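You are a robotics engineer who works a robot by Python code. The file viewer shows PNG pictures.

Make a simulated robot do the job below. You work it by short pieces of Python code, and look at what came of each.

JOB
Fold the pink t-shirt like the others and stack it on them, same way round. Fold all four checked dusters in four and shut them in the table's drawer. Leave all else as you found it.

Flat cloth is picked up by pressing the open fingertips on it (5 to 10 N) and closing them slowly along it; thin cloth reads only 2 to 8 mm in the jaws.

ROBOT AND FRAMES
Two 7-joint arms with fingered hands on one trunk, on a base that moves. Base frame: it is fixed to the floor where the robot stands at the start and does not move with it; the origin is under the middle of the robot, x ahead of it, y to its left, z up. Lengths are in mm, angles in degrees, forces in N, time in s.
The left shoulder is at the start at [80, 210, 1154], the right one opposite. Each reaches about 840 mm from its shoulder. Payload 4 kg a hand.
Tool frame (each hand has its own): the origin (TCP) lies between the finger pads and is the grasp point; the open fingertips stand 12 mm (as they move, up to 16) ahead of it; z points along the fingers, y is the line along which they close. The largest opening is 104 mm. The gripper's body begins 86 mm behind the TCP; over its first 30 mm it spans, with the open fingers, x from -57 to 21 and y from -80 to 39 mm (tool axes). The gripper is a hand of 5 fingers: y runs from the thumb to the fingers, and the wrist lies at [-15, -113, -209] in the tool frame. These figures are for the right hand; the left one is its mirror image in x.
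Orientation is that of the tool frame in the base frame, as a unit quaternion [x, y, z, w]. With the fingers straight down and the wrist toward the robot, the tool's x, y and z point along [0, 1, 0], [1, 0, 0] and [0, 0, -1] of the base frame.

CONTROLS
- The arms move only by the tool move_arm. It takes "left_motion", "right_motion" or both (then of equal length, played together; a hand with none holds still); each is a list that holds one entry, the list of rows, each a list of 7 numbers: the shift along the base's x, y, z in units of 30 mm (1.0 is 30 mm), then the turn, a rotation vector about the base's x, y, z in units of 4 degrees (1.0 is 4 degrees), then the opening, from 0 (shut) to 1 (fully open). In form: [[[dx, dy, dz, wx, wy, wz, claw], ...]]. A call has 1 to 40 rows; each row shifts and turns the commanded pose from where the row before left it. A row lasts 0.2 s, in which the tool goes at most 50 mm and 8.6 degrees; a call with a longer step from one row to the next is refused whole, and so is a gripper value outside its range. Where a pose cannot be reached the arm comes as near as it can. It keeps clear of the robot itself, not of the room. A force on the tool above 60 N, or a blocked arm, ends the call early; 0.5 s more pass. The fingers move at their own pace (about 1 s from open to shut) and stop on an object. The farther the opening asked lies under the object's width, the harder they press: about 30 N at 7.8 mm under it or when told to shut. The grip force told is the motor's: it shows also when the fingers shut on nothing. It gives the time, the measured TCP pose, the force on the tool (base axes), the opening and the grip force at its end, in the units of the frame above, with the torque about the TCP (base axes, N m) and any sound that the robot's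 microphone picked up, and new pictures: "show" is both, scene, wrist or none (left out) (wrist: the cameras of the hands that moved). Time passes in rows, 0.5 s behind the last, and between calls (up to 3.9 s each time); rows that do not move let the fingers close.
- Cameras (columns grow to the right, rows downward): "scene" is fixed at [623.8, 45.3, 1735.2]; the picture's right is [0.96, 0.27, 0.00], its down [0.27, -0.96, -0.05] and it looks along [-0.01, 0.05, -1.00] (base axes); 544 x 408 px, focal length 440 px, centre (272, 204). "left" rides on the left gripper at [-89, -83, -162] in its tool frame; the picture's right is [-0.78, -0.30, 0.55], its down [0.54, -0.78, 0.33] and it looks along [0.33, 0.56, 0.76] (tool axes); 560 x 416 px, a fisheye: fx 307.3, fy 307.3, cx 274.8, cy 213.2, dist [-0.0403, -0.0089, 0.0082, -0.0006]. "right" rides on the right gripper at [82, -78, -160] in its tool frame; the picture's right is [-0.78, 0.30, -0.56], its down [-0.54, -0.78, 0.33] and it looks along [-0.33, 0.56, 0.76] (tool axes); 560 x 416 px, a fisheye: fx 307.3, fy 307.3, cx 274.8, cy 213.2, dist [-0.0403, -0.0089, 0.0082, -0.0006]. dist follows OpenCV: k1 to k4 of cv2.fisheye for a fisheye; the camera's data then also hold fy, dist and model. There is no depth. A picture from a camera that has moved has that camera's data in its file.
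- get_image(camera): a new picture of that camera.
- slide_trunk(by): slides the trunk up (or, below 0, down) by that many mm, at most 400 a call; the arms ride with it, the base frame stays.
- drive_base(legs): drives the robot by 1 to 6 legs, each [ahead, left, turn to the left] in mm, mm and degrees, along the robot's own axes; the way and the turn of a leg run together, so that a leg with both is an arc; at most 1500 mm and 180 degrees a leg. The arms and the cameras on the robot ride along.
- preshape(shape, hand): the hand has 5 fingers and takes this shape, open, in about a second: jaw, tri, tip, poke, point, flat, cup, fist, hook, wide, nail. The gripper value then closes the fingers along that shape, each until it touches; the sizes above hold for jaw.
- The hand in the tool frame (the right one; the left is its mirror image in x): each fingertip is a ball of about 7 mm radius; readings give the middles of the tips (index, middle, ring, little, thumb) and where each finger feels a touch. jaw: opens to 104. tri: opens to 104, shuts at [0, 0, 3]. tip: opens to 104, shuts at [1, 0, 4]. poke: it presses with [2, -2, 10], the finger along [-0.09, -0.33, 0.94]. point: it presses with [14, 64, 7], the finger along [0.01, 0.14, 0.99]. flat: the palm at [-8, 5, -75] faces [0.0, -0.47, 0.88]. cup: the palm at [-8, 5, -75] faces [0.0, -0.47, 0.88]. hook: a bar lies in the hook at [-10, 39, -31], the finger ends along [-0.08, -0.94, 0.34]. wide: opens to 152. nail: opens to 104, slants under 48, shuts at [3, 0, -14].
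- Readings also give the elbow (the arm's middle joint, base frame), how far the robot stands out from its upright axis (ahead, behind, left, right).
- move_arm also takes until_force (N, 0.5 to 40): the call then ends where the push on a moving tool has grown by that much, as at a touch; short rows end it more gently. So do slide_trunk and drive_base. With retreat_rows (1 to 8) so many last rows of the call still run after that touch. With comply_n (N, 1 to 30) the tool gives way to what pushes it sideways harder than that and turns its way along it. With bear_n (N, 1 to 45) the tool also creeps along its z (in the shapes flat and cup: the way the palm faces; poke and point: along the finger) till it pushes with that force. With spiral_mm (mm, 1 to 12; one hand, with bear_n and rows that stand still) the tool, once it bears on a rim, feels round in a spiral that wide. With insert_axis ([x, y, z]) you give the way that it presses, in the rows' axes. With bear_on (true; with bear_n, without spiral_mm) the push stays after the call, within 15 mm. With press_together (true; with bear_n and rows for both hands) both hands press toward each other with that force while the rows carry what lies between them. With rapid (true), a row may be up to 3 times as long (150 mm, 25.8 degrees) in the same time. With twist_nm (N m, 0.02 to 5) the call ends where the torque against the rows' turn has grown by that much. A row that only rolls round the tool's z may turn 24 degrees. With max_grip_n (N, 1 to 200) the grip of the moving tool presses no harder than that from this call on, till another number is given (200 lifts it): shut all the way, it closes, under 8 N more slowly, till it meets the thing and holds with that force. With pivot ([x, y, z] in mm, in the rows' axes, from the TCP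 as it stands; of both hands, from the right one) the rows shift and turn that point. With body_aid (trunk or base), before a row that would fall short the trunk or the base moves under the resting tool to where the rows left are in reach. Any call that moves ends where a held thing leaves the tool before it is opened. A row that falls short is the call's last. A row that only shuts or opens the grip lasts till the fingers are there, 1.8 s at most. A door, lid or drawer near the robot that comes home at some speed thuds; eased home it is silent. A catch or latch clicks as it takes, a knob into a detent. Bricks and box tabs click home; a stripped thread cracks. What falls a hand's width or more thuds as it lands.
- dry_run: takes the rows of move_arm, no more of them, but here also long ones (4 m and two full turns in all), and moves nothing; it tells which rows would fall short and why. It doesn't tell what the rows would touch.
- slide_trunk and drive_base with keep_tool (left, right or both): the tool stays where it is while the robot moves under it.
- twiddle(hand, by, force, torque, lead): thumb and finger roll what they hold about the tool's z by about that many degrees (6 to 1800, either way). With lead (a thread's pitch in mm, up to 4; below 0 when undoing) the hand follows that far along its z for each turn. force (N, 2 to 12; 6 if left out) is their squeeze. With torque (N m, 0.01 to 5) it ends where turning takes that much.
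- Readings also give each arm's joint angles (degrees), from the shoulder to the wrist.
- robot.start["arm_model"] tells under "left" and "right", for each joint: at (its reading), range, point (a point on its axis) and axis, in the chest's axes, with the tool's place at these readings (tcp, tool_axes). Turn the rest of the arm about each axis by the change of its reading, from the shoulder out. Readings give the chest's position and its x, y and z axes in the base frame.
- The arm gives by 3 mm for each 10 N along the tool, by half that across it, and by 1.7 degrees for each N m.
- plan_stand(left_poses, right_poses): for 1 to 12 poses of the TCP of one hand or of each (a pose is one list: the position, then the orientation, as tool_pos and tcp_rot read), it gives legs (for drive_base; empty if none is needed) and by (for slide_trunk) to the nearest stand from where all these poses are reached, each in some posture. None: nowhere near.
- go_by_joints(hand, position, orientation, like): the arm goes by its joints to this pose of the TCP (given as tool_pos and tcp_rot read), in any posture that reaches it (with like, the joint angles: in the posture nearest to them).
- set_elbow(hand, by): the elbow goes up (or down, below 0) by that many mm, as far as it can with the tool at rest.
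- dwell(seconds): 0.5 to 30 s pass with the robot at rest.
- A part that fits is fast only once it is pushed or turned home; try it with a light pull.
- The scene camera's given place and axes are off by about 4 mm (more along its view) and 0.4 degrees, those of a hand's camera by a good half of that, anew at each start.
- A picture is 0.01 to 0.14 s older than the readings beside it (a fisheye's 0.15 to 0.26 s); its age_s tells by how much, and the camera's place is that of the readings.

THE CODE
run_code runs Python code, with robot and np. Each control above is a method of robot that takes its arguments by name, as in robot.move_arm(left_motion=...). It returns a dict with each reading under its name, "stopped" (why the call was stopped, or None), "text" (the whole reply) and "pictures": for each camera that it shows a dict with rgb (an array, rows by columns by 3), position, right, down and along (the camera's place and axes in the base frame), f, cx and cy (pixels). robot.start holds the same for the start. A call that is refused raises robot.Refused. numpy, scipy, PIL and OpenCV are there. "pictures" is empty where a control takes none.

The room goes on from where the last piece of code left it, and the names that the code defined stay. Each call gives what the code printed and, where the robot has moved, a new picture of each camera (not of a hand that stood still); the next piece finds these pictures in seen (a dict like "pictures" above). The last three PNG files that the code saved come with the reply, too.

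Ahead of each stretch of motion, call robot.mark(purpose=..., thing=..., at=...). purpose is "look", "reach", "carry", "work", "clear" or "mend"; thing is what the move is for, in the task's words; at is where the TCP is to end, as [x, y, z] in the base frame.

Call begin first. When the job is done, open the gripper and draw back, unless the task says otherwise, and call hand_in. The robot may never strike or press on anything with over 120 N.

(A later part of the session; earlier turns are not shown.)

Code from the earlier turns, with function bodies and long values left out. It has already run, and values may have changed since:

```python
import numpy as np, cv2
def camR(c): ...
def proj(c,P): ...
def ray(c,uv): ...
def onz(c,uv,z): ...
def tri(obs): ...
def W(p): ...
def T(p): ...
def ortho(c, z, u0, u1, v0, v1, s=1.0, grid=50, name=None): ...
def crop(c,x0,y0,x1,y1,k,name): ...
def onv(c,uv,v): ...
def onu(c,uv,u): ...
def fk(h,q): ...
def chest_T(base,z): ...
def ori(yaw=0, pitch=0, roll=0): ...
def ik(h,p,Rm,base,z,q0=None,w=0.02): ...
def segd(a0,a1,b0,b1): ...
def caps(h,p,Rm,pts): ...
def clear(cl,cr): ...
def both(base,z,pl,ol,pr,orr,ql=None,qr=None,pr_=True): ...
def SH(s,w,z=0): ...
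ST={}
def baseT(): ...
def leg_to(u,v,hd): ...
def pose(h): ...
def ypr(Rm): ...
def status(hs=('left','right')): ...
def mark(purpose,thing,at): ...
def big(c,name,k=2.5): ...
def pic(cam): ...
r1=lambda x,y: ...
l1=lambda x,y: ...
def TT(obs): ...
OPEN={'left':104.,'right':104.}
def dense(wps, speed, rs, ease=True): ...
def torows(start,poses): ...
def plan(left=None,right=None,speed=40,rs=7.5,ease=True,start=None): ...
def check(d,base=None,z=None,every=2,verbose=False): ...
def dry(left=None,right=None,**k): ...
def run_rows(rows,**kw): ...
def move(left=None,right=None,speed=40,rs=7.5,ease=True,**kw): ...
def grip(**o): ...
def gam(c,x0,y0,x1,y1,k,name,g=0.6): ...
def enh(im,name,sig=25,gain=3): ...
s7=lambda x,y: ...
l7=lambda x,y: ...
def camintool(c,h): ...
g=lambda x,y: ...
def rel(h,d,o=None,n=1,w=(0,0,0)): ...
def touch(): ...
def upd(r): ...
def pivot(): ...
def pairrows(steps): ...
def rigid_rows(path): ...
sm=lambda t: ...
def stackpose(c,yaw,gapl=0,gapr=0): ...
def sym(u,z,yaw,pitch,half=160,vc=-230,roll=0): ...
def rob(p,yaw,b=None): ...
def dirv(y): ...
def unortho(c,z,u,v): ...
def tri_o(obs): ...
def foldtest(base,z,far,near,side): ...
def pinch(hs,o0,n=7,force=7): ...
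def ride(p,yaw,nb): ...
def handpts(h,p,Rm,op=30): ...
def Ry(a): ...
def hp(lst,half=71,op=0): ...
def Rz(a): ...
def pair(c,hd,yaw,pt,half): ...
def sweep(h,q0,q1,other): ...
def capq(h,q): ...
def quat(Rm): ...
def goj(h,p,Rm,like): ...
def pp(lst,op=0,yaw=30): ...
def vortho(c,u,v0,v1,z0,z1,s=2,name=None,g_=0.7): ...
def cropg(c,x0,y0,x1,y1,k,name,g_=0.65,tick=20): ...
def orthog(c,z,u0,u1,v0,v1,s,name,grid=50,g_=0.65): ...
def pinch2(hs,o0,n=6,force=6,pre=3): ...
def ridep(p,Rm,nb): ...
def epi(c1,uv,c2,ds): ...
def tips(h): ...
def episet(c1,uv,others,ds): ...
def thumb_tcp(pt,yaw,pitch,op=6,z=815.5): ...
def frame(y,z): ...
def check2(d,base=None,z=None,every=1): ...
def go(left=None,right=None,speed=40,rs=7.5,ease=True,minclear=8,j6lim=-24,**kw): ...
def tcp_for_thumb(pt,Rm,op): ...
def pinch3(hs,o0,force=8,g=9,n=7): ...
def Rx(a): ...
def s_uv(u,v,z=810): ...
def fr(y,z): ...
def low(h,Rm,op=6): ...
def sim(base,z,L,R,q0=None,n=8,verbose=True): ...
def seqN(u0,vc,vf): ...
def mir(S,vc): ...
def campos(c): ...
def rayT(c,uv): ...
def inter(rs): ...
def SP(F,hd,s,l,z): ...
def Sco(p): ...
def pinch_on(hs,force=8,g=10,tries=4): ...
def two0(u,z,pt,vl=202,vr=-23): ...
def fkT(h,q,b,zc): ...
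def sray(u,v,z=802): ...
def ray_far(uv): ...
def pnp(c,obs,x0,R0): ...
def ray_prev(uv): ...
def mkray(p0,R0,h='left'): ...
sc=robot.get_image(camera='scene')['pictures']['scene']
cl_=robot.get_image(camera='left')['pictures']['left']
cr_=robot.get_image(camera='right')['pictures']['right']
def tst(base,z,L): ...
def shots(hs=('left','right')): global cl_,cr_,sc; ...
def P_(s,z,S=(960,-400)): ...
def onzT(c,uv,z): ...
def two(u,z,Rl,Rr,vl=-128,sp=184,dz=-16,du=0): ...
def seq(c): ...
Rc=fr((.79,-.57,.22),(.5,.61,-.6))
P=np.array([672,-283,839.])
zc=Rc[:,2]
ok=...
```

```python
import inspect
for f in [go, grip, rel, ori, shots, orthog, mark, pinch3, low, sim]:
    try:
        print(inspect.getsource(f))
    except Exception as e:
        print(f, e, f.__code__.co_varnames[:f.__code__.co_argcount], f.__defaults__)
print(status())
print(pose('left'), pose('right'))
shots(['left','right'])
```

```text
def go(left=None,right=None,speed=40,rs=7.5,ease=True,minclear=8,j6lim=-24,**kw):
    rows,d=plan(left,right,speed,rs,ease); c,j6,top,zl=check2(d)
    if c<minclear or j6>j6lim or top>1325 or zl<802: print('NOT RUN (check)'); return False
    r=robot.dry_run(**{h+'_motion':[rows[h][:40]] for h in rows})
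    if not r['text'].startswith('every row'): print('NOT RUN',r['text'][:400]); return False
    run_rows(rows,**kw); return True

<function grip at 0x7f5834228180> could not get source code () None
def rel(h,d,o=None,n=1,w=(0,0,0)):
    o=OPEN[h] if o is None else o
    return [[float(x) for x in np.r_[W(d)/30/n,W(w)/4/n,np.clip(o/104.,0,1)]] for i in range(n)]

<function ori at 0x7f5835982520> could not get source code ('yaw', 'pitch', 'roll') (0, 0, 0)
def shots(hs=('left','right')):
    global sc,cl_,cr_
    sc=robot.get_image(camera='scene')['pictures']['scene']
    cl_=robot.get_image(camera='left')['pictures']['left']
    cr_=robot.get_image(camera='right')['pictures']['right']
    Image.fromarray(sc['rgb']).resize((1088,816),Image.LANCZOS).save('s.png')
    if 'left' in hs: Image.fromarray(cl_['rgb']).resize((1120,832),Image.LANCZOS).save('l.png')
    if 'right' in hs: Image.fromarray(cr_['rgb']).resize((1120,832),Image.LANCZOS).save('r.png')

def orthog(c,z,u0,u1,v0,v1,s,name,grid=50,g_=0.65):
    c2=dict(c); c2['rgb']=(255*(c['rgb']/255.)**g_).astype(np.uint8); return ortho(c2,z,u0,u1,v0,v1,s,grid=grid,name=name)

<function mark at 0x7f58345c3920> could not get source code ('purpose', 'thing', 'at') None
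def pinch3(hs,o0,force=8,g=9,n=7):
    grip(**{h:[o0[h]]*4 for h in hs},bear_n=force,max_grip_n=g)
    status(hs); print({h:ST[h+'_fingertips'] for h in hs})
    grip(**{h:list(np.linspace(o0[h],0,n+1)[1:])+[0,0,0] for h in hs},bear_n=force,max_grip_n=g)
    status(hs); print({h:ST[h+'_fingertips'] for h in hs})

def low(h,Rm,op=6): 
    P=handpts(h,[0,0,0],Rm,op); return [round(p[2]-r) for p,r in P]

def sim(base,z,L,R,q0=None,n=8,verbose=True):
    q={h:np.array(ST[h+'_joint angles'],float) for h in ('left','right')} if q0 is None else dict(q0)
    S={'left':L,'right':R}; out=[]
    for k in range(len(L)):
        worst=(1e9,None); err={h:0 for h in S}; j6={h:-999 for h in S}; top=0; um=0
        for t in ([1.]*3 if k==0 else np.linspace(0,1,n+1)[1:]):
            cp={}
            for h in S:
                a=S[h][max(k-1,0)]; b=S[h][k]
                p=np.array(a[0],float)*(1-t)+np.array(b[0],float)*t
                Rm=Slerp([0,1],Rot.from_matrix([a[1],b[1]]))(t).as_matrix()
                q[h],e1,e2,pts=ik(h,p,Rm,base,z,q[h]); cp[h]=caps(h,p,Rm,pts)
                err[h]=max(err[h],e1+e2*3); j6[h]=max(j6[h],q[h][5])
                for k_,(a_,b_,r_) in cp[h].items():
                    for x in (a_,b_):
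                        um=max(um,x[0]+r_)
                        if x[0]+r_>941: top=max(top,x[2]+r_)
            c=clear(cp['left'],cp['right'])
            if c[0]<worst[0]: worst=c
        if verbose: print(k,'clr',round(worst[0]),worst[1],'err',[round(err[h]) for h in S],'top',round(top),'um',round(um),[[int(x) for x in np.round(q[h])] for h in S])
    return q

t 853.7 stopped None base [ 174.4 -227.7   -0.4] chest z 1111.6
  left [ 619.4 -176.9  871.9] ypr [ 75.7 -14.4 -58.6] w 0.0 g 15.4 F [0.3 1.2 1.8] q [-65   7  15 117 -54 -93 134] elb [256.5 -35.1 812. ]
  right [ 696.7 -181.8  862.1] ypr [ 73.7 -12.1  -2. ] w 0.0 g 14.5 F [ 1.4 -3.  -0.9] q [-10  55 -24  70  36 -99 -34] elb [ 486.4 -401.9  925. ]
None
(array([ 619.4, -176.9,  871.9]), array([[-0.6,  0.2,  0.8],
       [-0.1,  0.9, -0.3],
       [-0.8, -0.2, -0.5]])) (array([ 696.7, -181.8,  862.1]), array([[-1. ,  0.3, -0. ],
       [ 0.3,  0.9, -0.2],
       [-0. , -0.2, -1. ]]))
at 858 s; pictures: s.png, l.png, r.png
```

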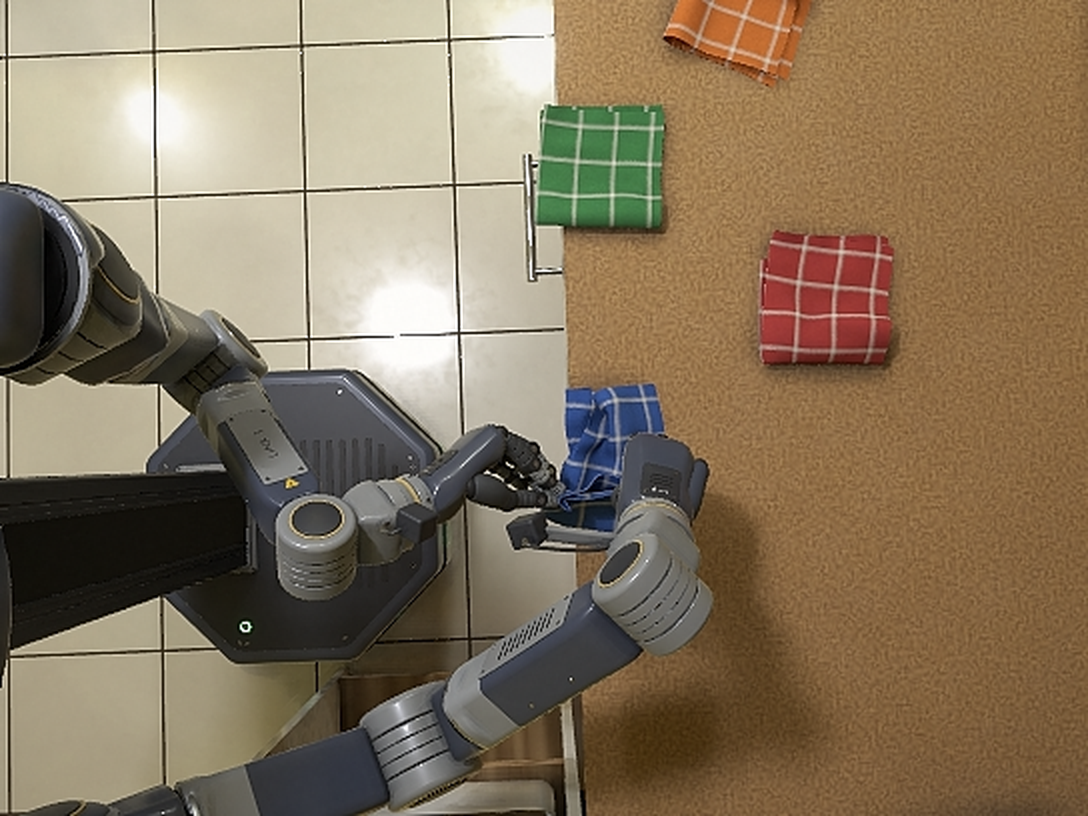

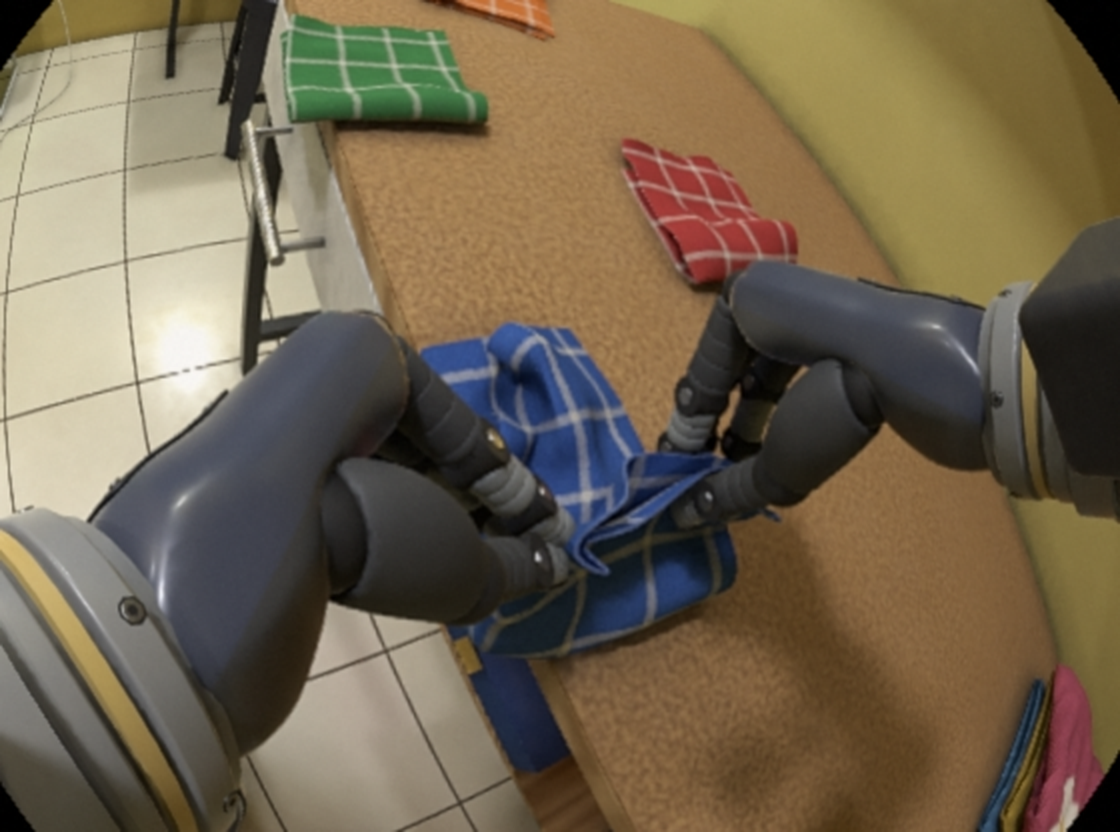

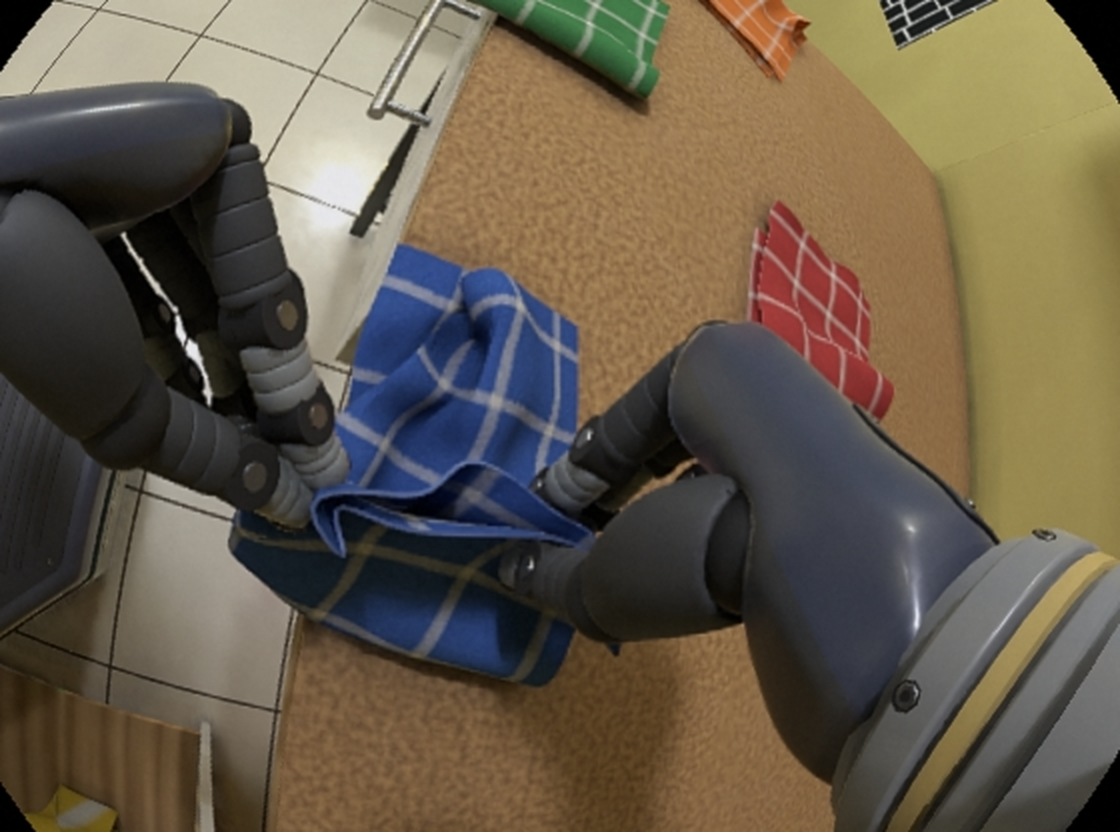

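```python
Lp=[pose('left'),([619,-140,862],Rx(-24)@ori(80,0,-52)),([618,-108,840],Rx(-32)@ori(84,0,-49))]
Rp=[pose('right'),([696,-140,850],ori(81,-20,-9)),([695,-103,828],ori(87,-26,-16))]
sim(baseT(),1111.6,Lp,Rp)
for h,P in (('left',Lp),('right',Rp)):
    for p,Rm in P: print(h,p,np.round(Rm[:,1],2),np.round(Rm[:,2],2),low(h,Rm,2),low(h,Rm,24))
print(OPEN)
orthog(cr_,803,580,780,-260,-40,4,'a.png',grid=20)
```

```text
0 clr 32 ('cam', 'cam') err [0, 0] top 0 um 760 [[-64, 7, 16, 116, -53, -93, 134], [-11, 56, -24, 68, 36, -98, -34]]
1 clr 13 ('cam', 'cam') err [0, 0] top 0 um 759 [[-60, 3, 20, 122, -41, -92, 134], [-18, 60, -30, 60, 32, -95, -38]]
2 clr 6 ('cam', 'cam') err [0, 0] top 0 um 750 [[-55, -1, 26, 125, -28, -90, 135], [-24, 62, -36, 53, 29, -90, -43]]
left [ 619.4 -176.9  871.9] [ 0.2  0.9 -0.2] [ 0.8 -0.3 -0.5] [-6, -20, -32, -37, -7, 8, -6, -19, -28, -12, 35, 23, 70] [-9, -23, -35, -40, -4, 5, -9, -22, -31, -12, 35, 23, 70]
left [619, -140, 862] [ 0.2  0.9 -0.4] [ 0.8 -0.4 -0.5] [-8, -21, -32, -35, -5, 4, -10, -21, -28, -13, 30, 37, 80] [-12, -25, -36, -40, -1, -1, -15, -26, -33, -13, 30, 37, 80]
left [618, -108, 840] [ 0.1  0.8 -0.5] [ 0.8 -0.4 -0.5] [-9, -21, -30, -33, -4, 0, -13, -22, -27, -12, 26, 51, 89] [-15, -27, -36, -38, 1, -6, -18, -28, -32, -12, 26, 51, 89]
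right [ 696.7 -181.8  862.1] [ 0.3  0.9 -0.2] [-0.  -0.2 -1. ] [-13, -12, -8, 7, -8, 23, 23, 26, 38, 72, 70, 113, 111] [-15, -15, -10, 5, -6, 21, 21, 24, 36, 72, 70, 113, 111]
right [696, -140, 850] [ 0.1  0.9 -0.3] [ 0.1 -0.4 -0.9] [-14, -12, -6, 11, -7, 17, 18, 24, 38, 69, 61, 122, 114] [-18, -16, -9, 7, -3, 13, 15, 20, 34, 69, 61, 122, 114]
right [695, -103, 828] [ 0.1  0.9 -0.4] [ 0.2 -0.4 -0.9] [-15, -11, -4, 13, -6, 11, 14, 21, 37, 65, 51, 126, 112] [-20, -16, -8, 8, -1, 6, 9, 16, 32, 65, 51, 126, 112]
{'left': 0.0, 'right': 0.0}
at 858 s; pictures: a.png
```

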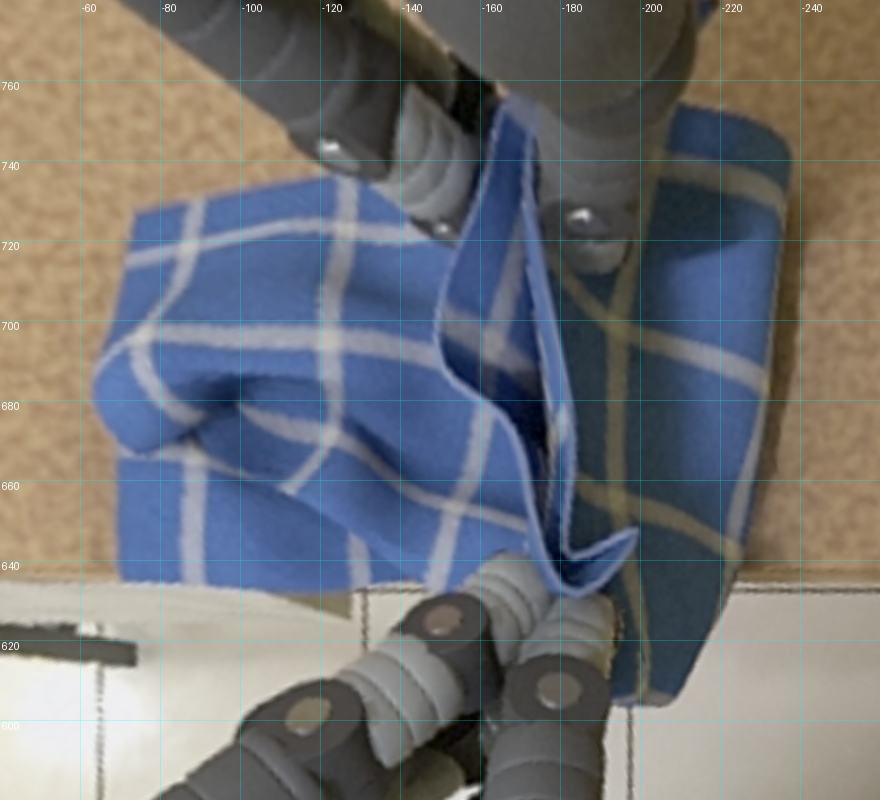

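```python
Lp=[pose('left'),([619,-140,862],Rx(-24)@ori(80,0,-54)),([617,-110,840],Rx(-32)@ori(84,0,-53))]
Rp=[pose('right'),([696,-140,850],ori(81,-20,-9)),([695,-105,829],ori(87,-26,-16))]
sim(baseT(),1111.6,Lp,Rp)
mark('work','blue duster: second fold',[695,-105,829])
ok=go(left=[(p,Rm,0) for p,Rm in Lp[1:]],right=[(p,Rm,0) for p,Rm in Rp[1:]],speed=14,rs=4)
status(); shots()
orthog(cr_,810,580,780,-260,-20,4,'a.png',grid=20)
```

```text
0 clr 32 ('cam', 'cam') err [0, 0] top 0 um 760 [[-64, 7, 16, 116, -53, -93, 134], [-11, 56, -24, 68, 36, -98, -34]]
1 clr 17 ('cam', 'cam') err [0, 0] top 0 um 759 [[-60, 2, 20, 122, -43, -91, 138], [-18, 60, -30, 60, 32, -95, -38]]
2 clr 9 ('cam', 'cam') err [0, 0] top 0 um 750 [[-56, -4, 24, 125, -32, -88, 142], [-24, 62, -36, 53, 29, -90, -43]]
rows 8 clear (9, ('cam', 'cam'), 7) j6max {'left': -88, 'right': -90} err 0 shelf top 0 umax 759 vmin -501 zlow 835 {'left': [-56, -4, 24, 125, -32, -88, 142], 'right': [-24, 62, -36, 53, 29, -90, -43]}
  >> left joints allow a turn about the tool's z of: [180.0, -70.0] | right joints allow a turn about the tool's z of: [60.0, -40.0] | stops so far: 1
t 860.1 stopped None base [ 174.4 -227.7   -0.4] chest z 1111.6
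  left [ 617.2 -109.7  839.2] ypr [ 82.7 -32.1 -56.9] w 0.0 g 14.7 F [2.4 1.8 2.2] q [-56  -4  22 125 -32 -88 143] elb [225.4  11.7 814. ]
  right [ 695.2 -104.   828.8] ypr [ 87.3 -25.7 -15.5] w 0.0 g 13.3 F [ 0.2 -2.7 -0.1] q [-24  62 -35  55  29 -91 -43] elb [ 492.7 -346.2  954. ]
at 860 s; pictures: scene, right, left, l.png, r.png, a.png
```

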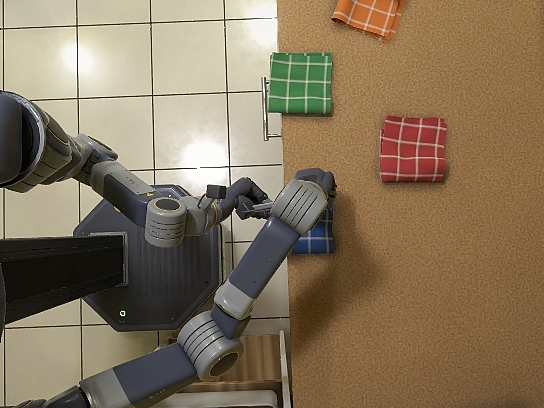

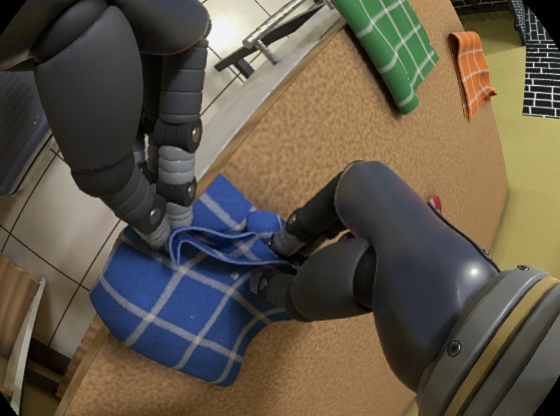

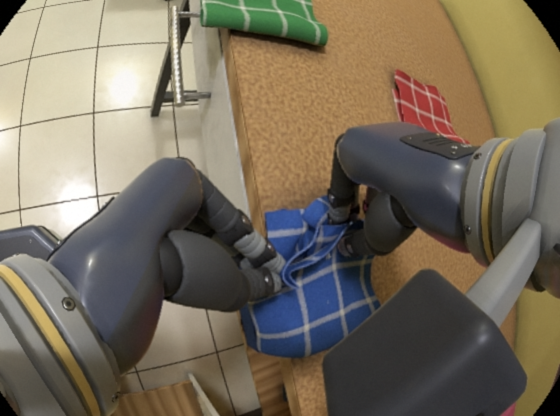

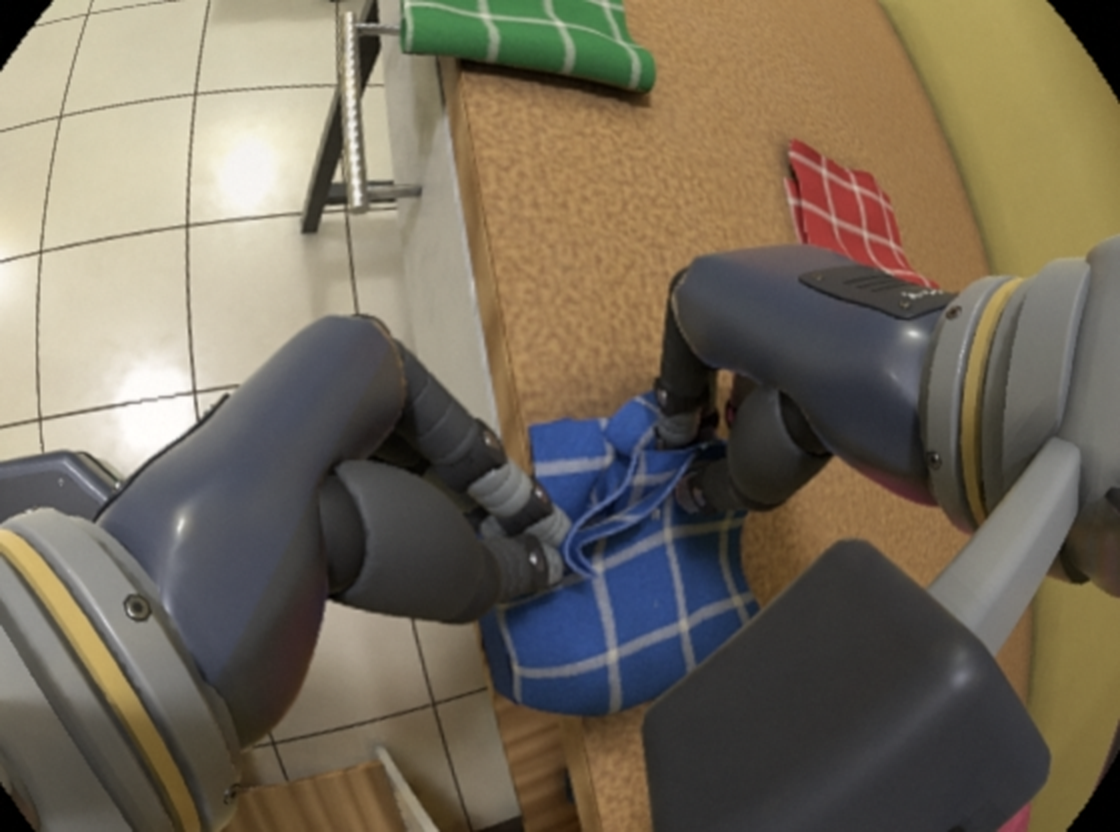

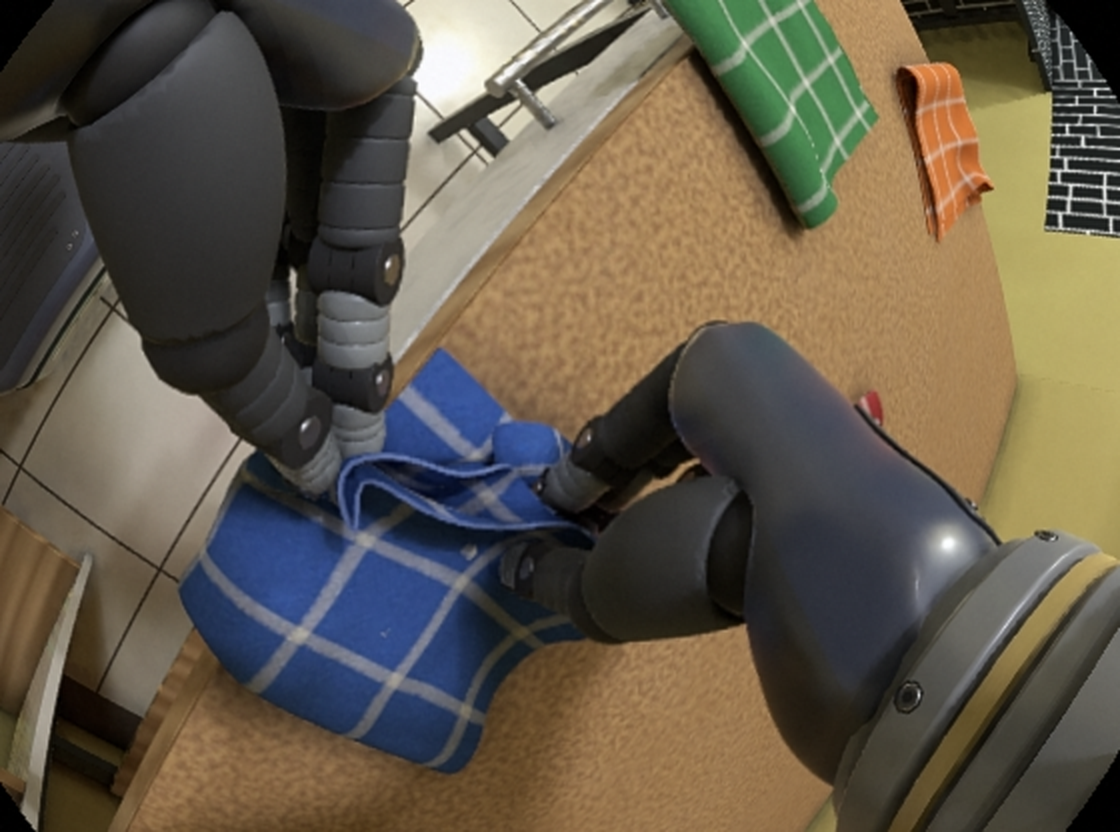

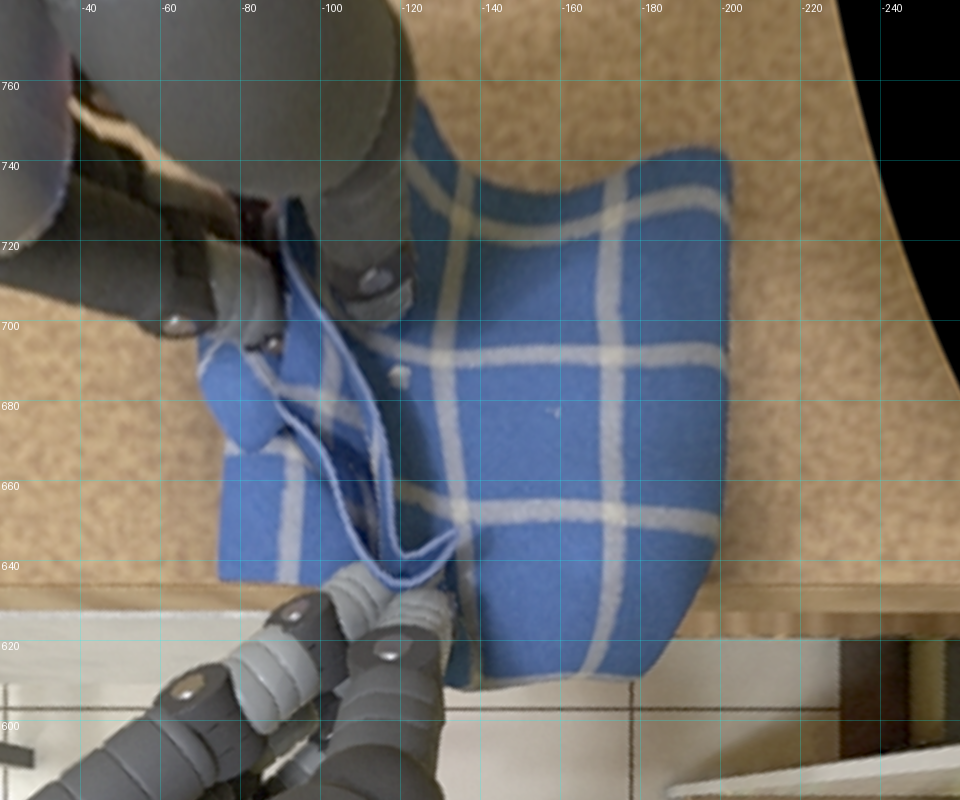

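```python
RL=Rx(-32)@ori(84,0,-53); RR=ori(87,-26,-16)
ok=go(left=[([616,-102,837],RL,0)],right=[([695,-99,830],RR,0)],speed=8,rs=4,ease=False)
mark('clear','blue duster',[695,-30,870])
if ok:
    ok=go(left=[([615,-102,837],RL,12),([614,-101,837],RL,24)],right=[([695,-99,832],RR,12),([695,-98,834],RR,24)],speed=8,rs=4,ease=False)
if ok:
    grip(left=[24,24],right=[24,24])
    ok=go(left=[([608,-60,838],RL,24),([590,-35,865],RL,26)],right=[([695,-58,838],RR,24),([697,-30,870],RR,26)],speed=16,rs=4)
status(); shots()
orthog(cr_,815,580,780,-260,-20,4,'a.png',grid=20)
```

```text
rows 2 clear (9, ('cam', 'cam'), 1) j6max {'left': -86, 'right': -90} err 0 shelf top 0 umax 740 vmin -501 zlow 836 {'left': [-55, -5, 24, 125, -30, -86, 142], 'right': [-25, 63, -35, 52, 29, -90, -43]}
  >> left joints allow a turn about the tool's z of: [170.0, -70.0] | right joints allow a turn about the tool's z of: [60.0, -40.0] | stops so far: 1
rows 1 clear (9, ('cam', 'cam'), 0) j6max {'left': -86, 'right': -90} err 0 shelf top 0 umax 740 vmin -501 zlow 840 {'left': [-55, -6, 24, 125, -30, -86, 142], 'right': [-25, 63, -35, 52, 29, -90, -43]}
  >> left joints allow a turn about the tool's z of: [170.0, -70.0] | right joints allow a turn about the tool's z of: [60.0, -40.0] | stops so far: 1
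  >> left joints allow a turn about the tool's z of: [170.0, -70.0] | right joints allow a turn about the tool's z of: [60.0, -40.0] | stops so far: 1
rows 7 clear (9, ('cam', 'cam'), 0) j6max {'left': -82, 'right': -85} err 0 shelf top 0 umax 742 vmin -501 zlow 840 {'left': [-48, -14, 31, 137, -18, -86, 132], 'right': [-36, 76, -34, 31, 30, -85, -42]}
  >> left joints allow a turn about the tool's z of: [140.0, -40.0] | right joints allow a turn about the tool's z of: [90.0, -20.0] | stops so far: 1
t 867.1 stopped None base [ 174.4 -227.7   -0.4] chest z 1111.4
  left [590.1 -35.2 865.5] ypr [ 83.1 -31.7 -56.6] w 24.4 g 0.1 F [-0.6  1.7  1.9] q [-52 -14  33 137 -20 -87 134] elb [191.4  46.7 824. ]
  right [697.1 -31.  869.9] ypr [ 86.9 -26.  -16.2] w 24.9 g 0.0 F [ 0.7 -0.8 -1.2] q [-35  75 -34  35  29 -87 -41] elb [ 492.4 -282.  1016. ]
at 867 s; pictures: scene, right, left, l.png, r.png, a.png
```

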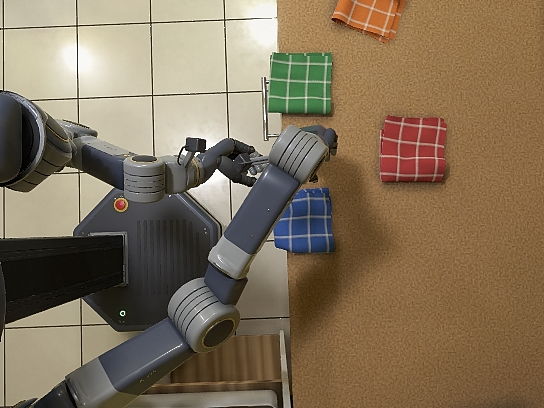

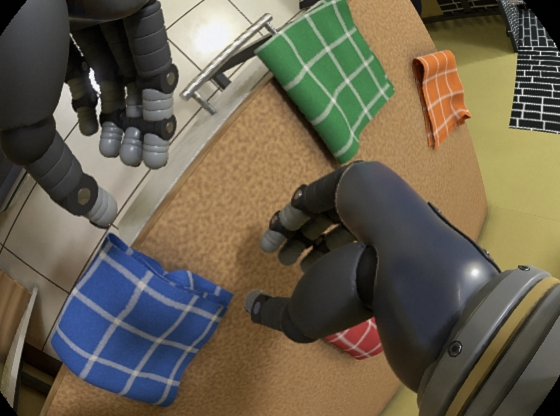

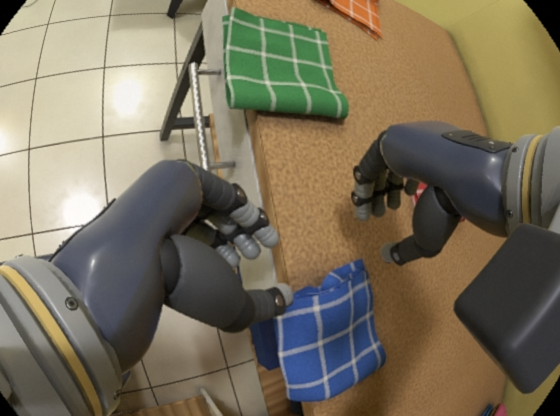

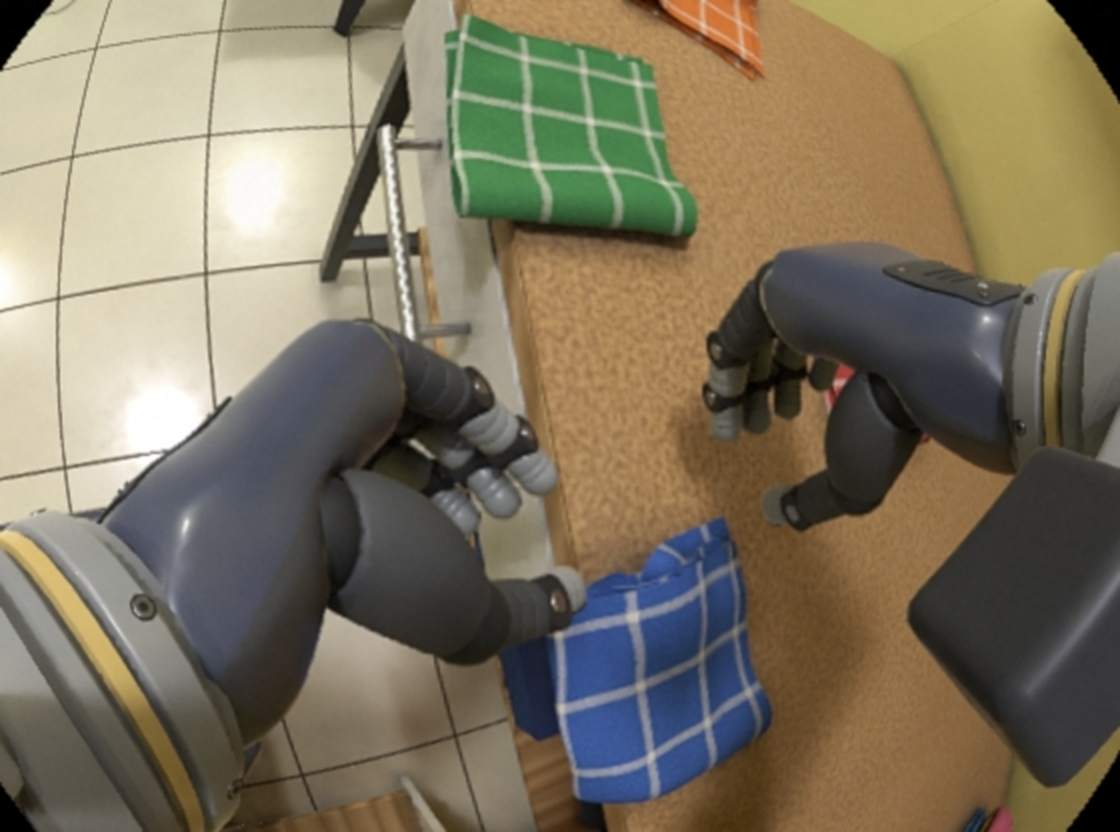

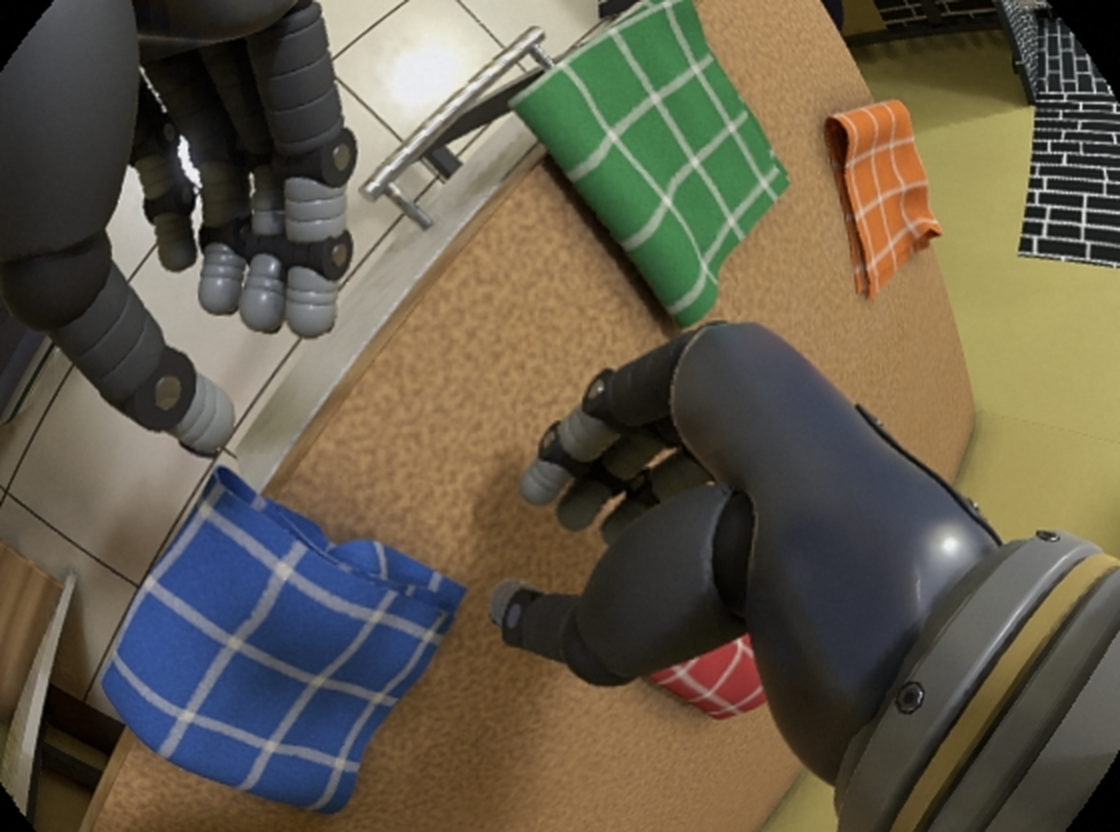

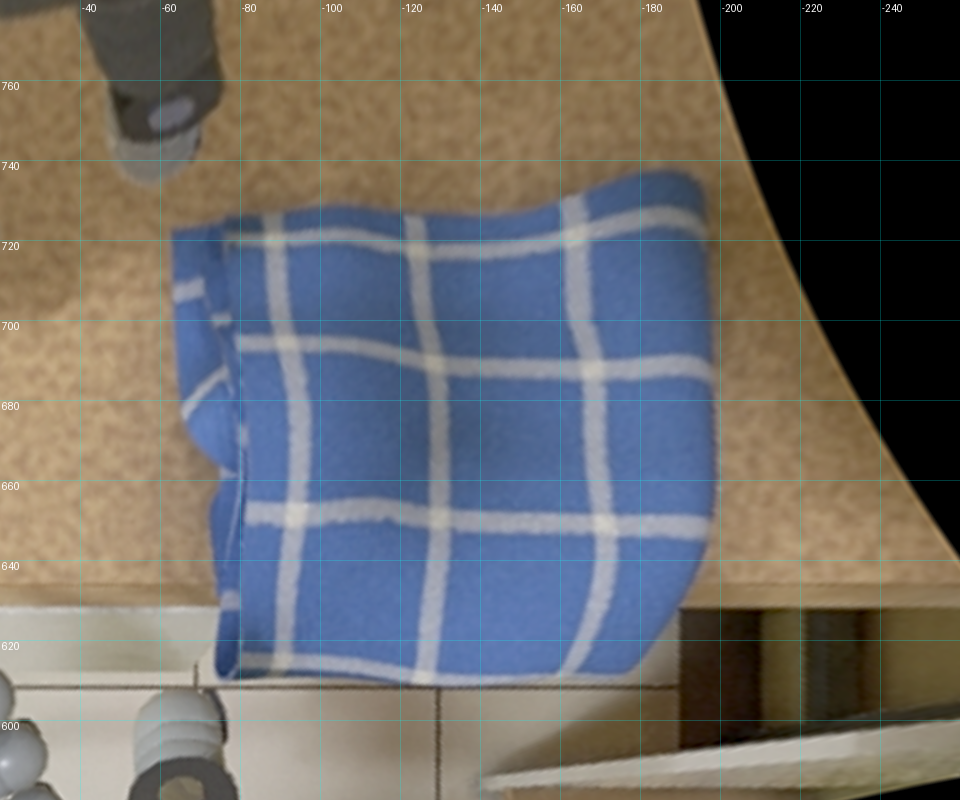

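```python
cropg(cl_,170,40,280,200,6,'a.png')
cropg(cr_,165,0,295,130,7,'b.png')
cropg(cr_,40,220,250,416,5,'c.png')
print({k:ST[k] for k in ST if 'stand' in k or 'chest' in k})
```

```text
{'stands out': [570.0, 270.0, 340.0, 300.0], 'chest position': [236.3, -160.8, 1111.4], 'chest axes': [[0.9529, 0.3034, -0.0021], [-0.3034, 0.9529, -0.0012], [0.0016, 0.0018, 1.0]]}
at 867 s; pictures: a.png, b.png, c.png
```

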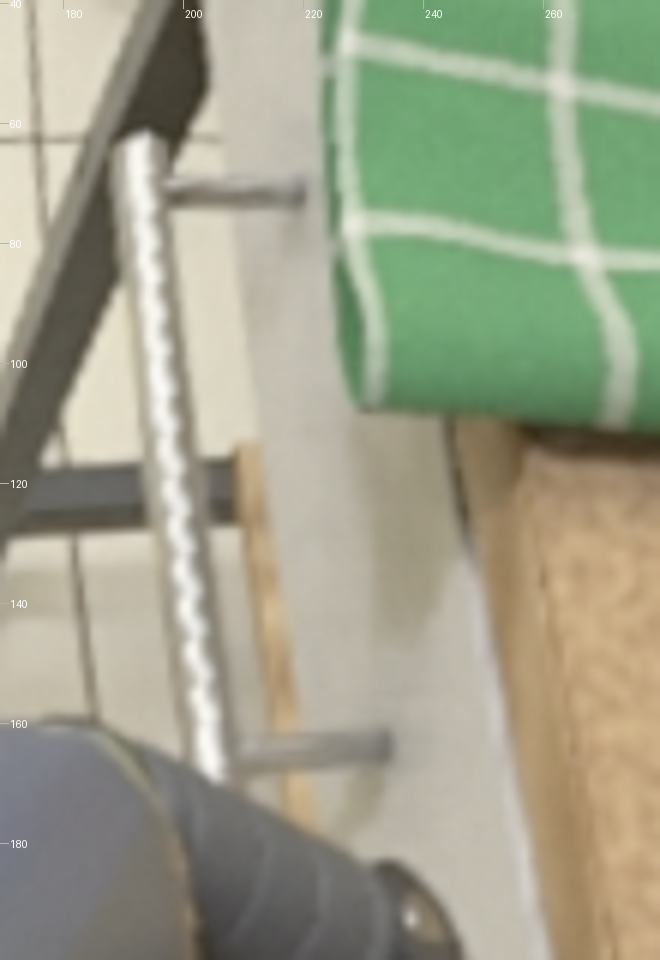

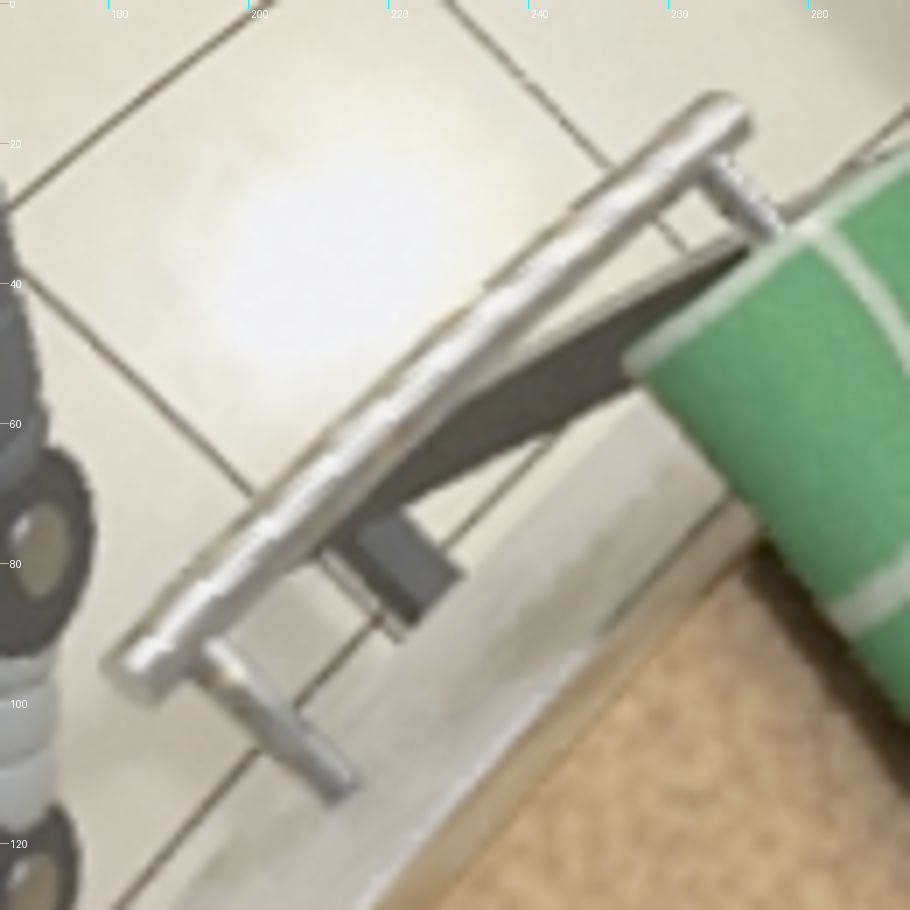

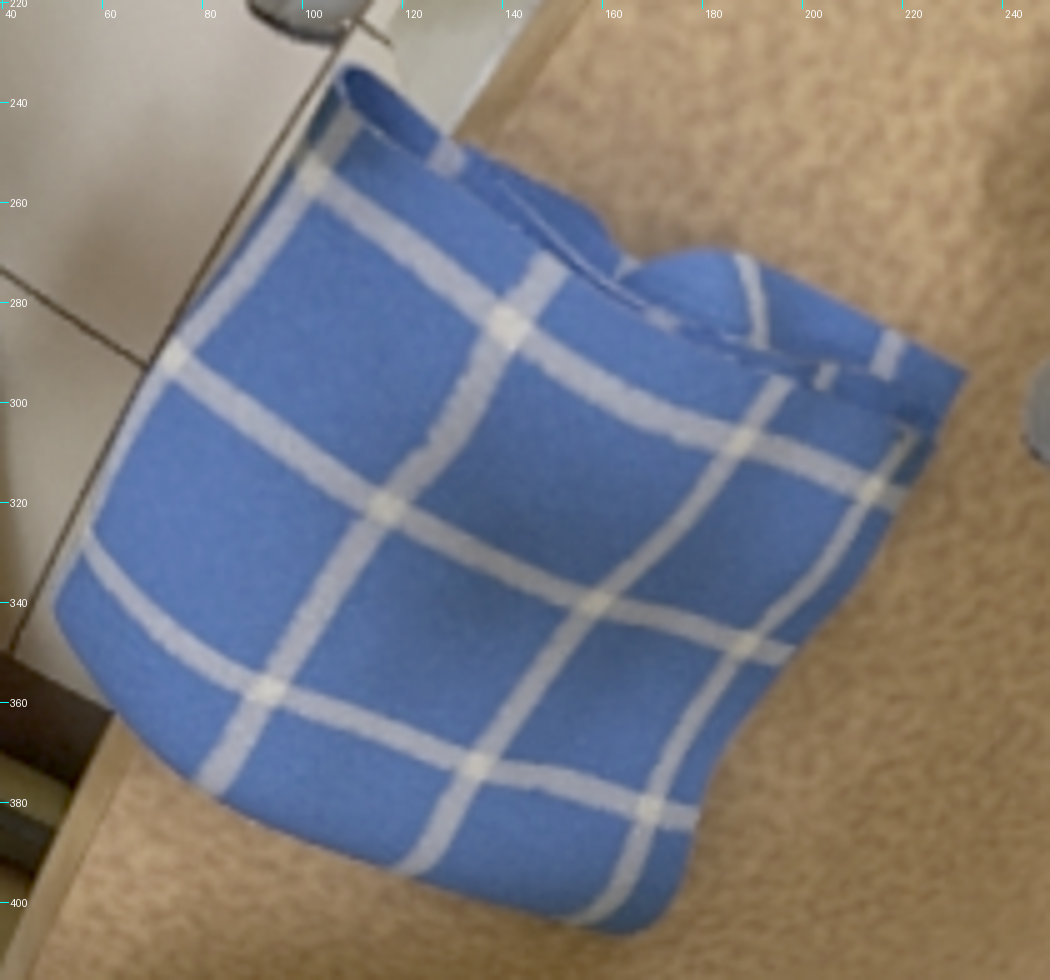

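```python
status()
pts={'post near/bar':((204,164.5),(190.5,91)),'post near/front':((234,163.5),(213.5,112)),'post far/bar':((193,71.3),(263.5,20.5))}
for k,(a,b) in pts.items():
    print(k,inter([rayT(cl_,a),rayT(cr_,b)]))
cropg(cl_,240,245,400,416,6,'a.png')
orthog(sc,799,540,1020,-260,350,2,'b.png',grid=50)
```

```text
t 867.1 stopped None base [ 174.4 -227.7   -0.4] chest z 1111.4
  left [590.1 -35.2 865.5] ypr [ 83.1 -31.7 -56.6] w 24.4 g 0.1 F [-0.6  1.7  1.9] q [-52 -14  33 137 -20 -87 134] elb [191.4  46.7 824. ]
  right [697.1 -31.  869.9] ypr [ 86.9 -26.  -16.2] w 24.9 g 0.0 F [ 0.7 -0.8 -1.2] q [-35  75 -34  35  29 -87 -41] elb [ 492.4 -282.  1016. ]
post near/bar (array([607.3,  77.2, 701.3]), [2.4, 2.4])
post near/front (array([639.3,  71.4, 718.7]), [1.8, 1.8])
post far/bar (array([604.6, 204.7, 712.1]), [1.3, 1.3])
at 867 s; pictures: a.png, b.png
```

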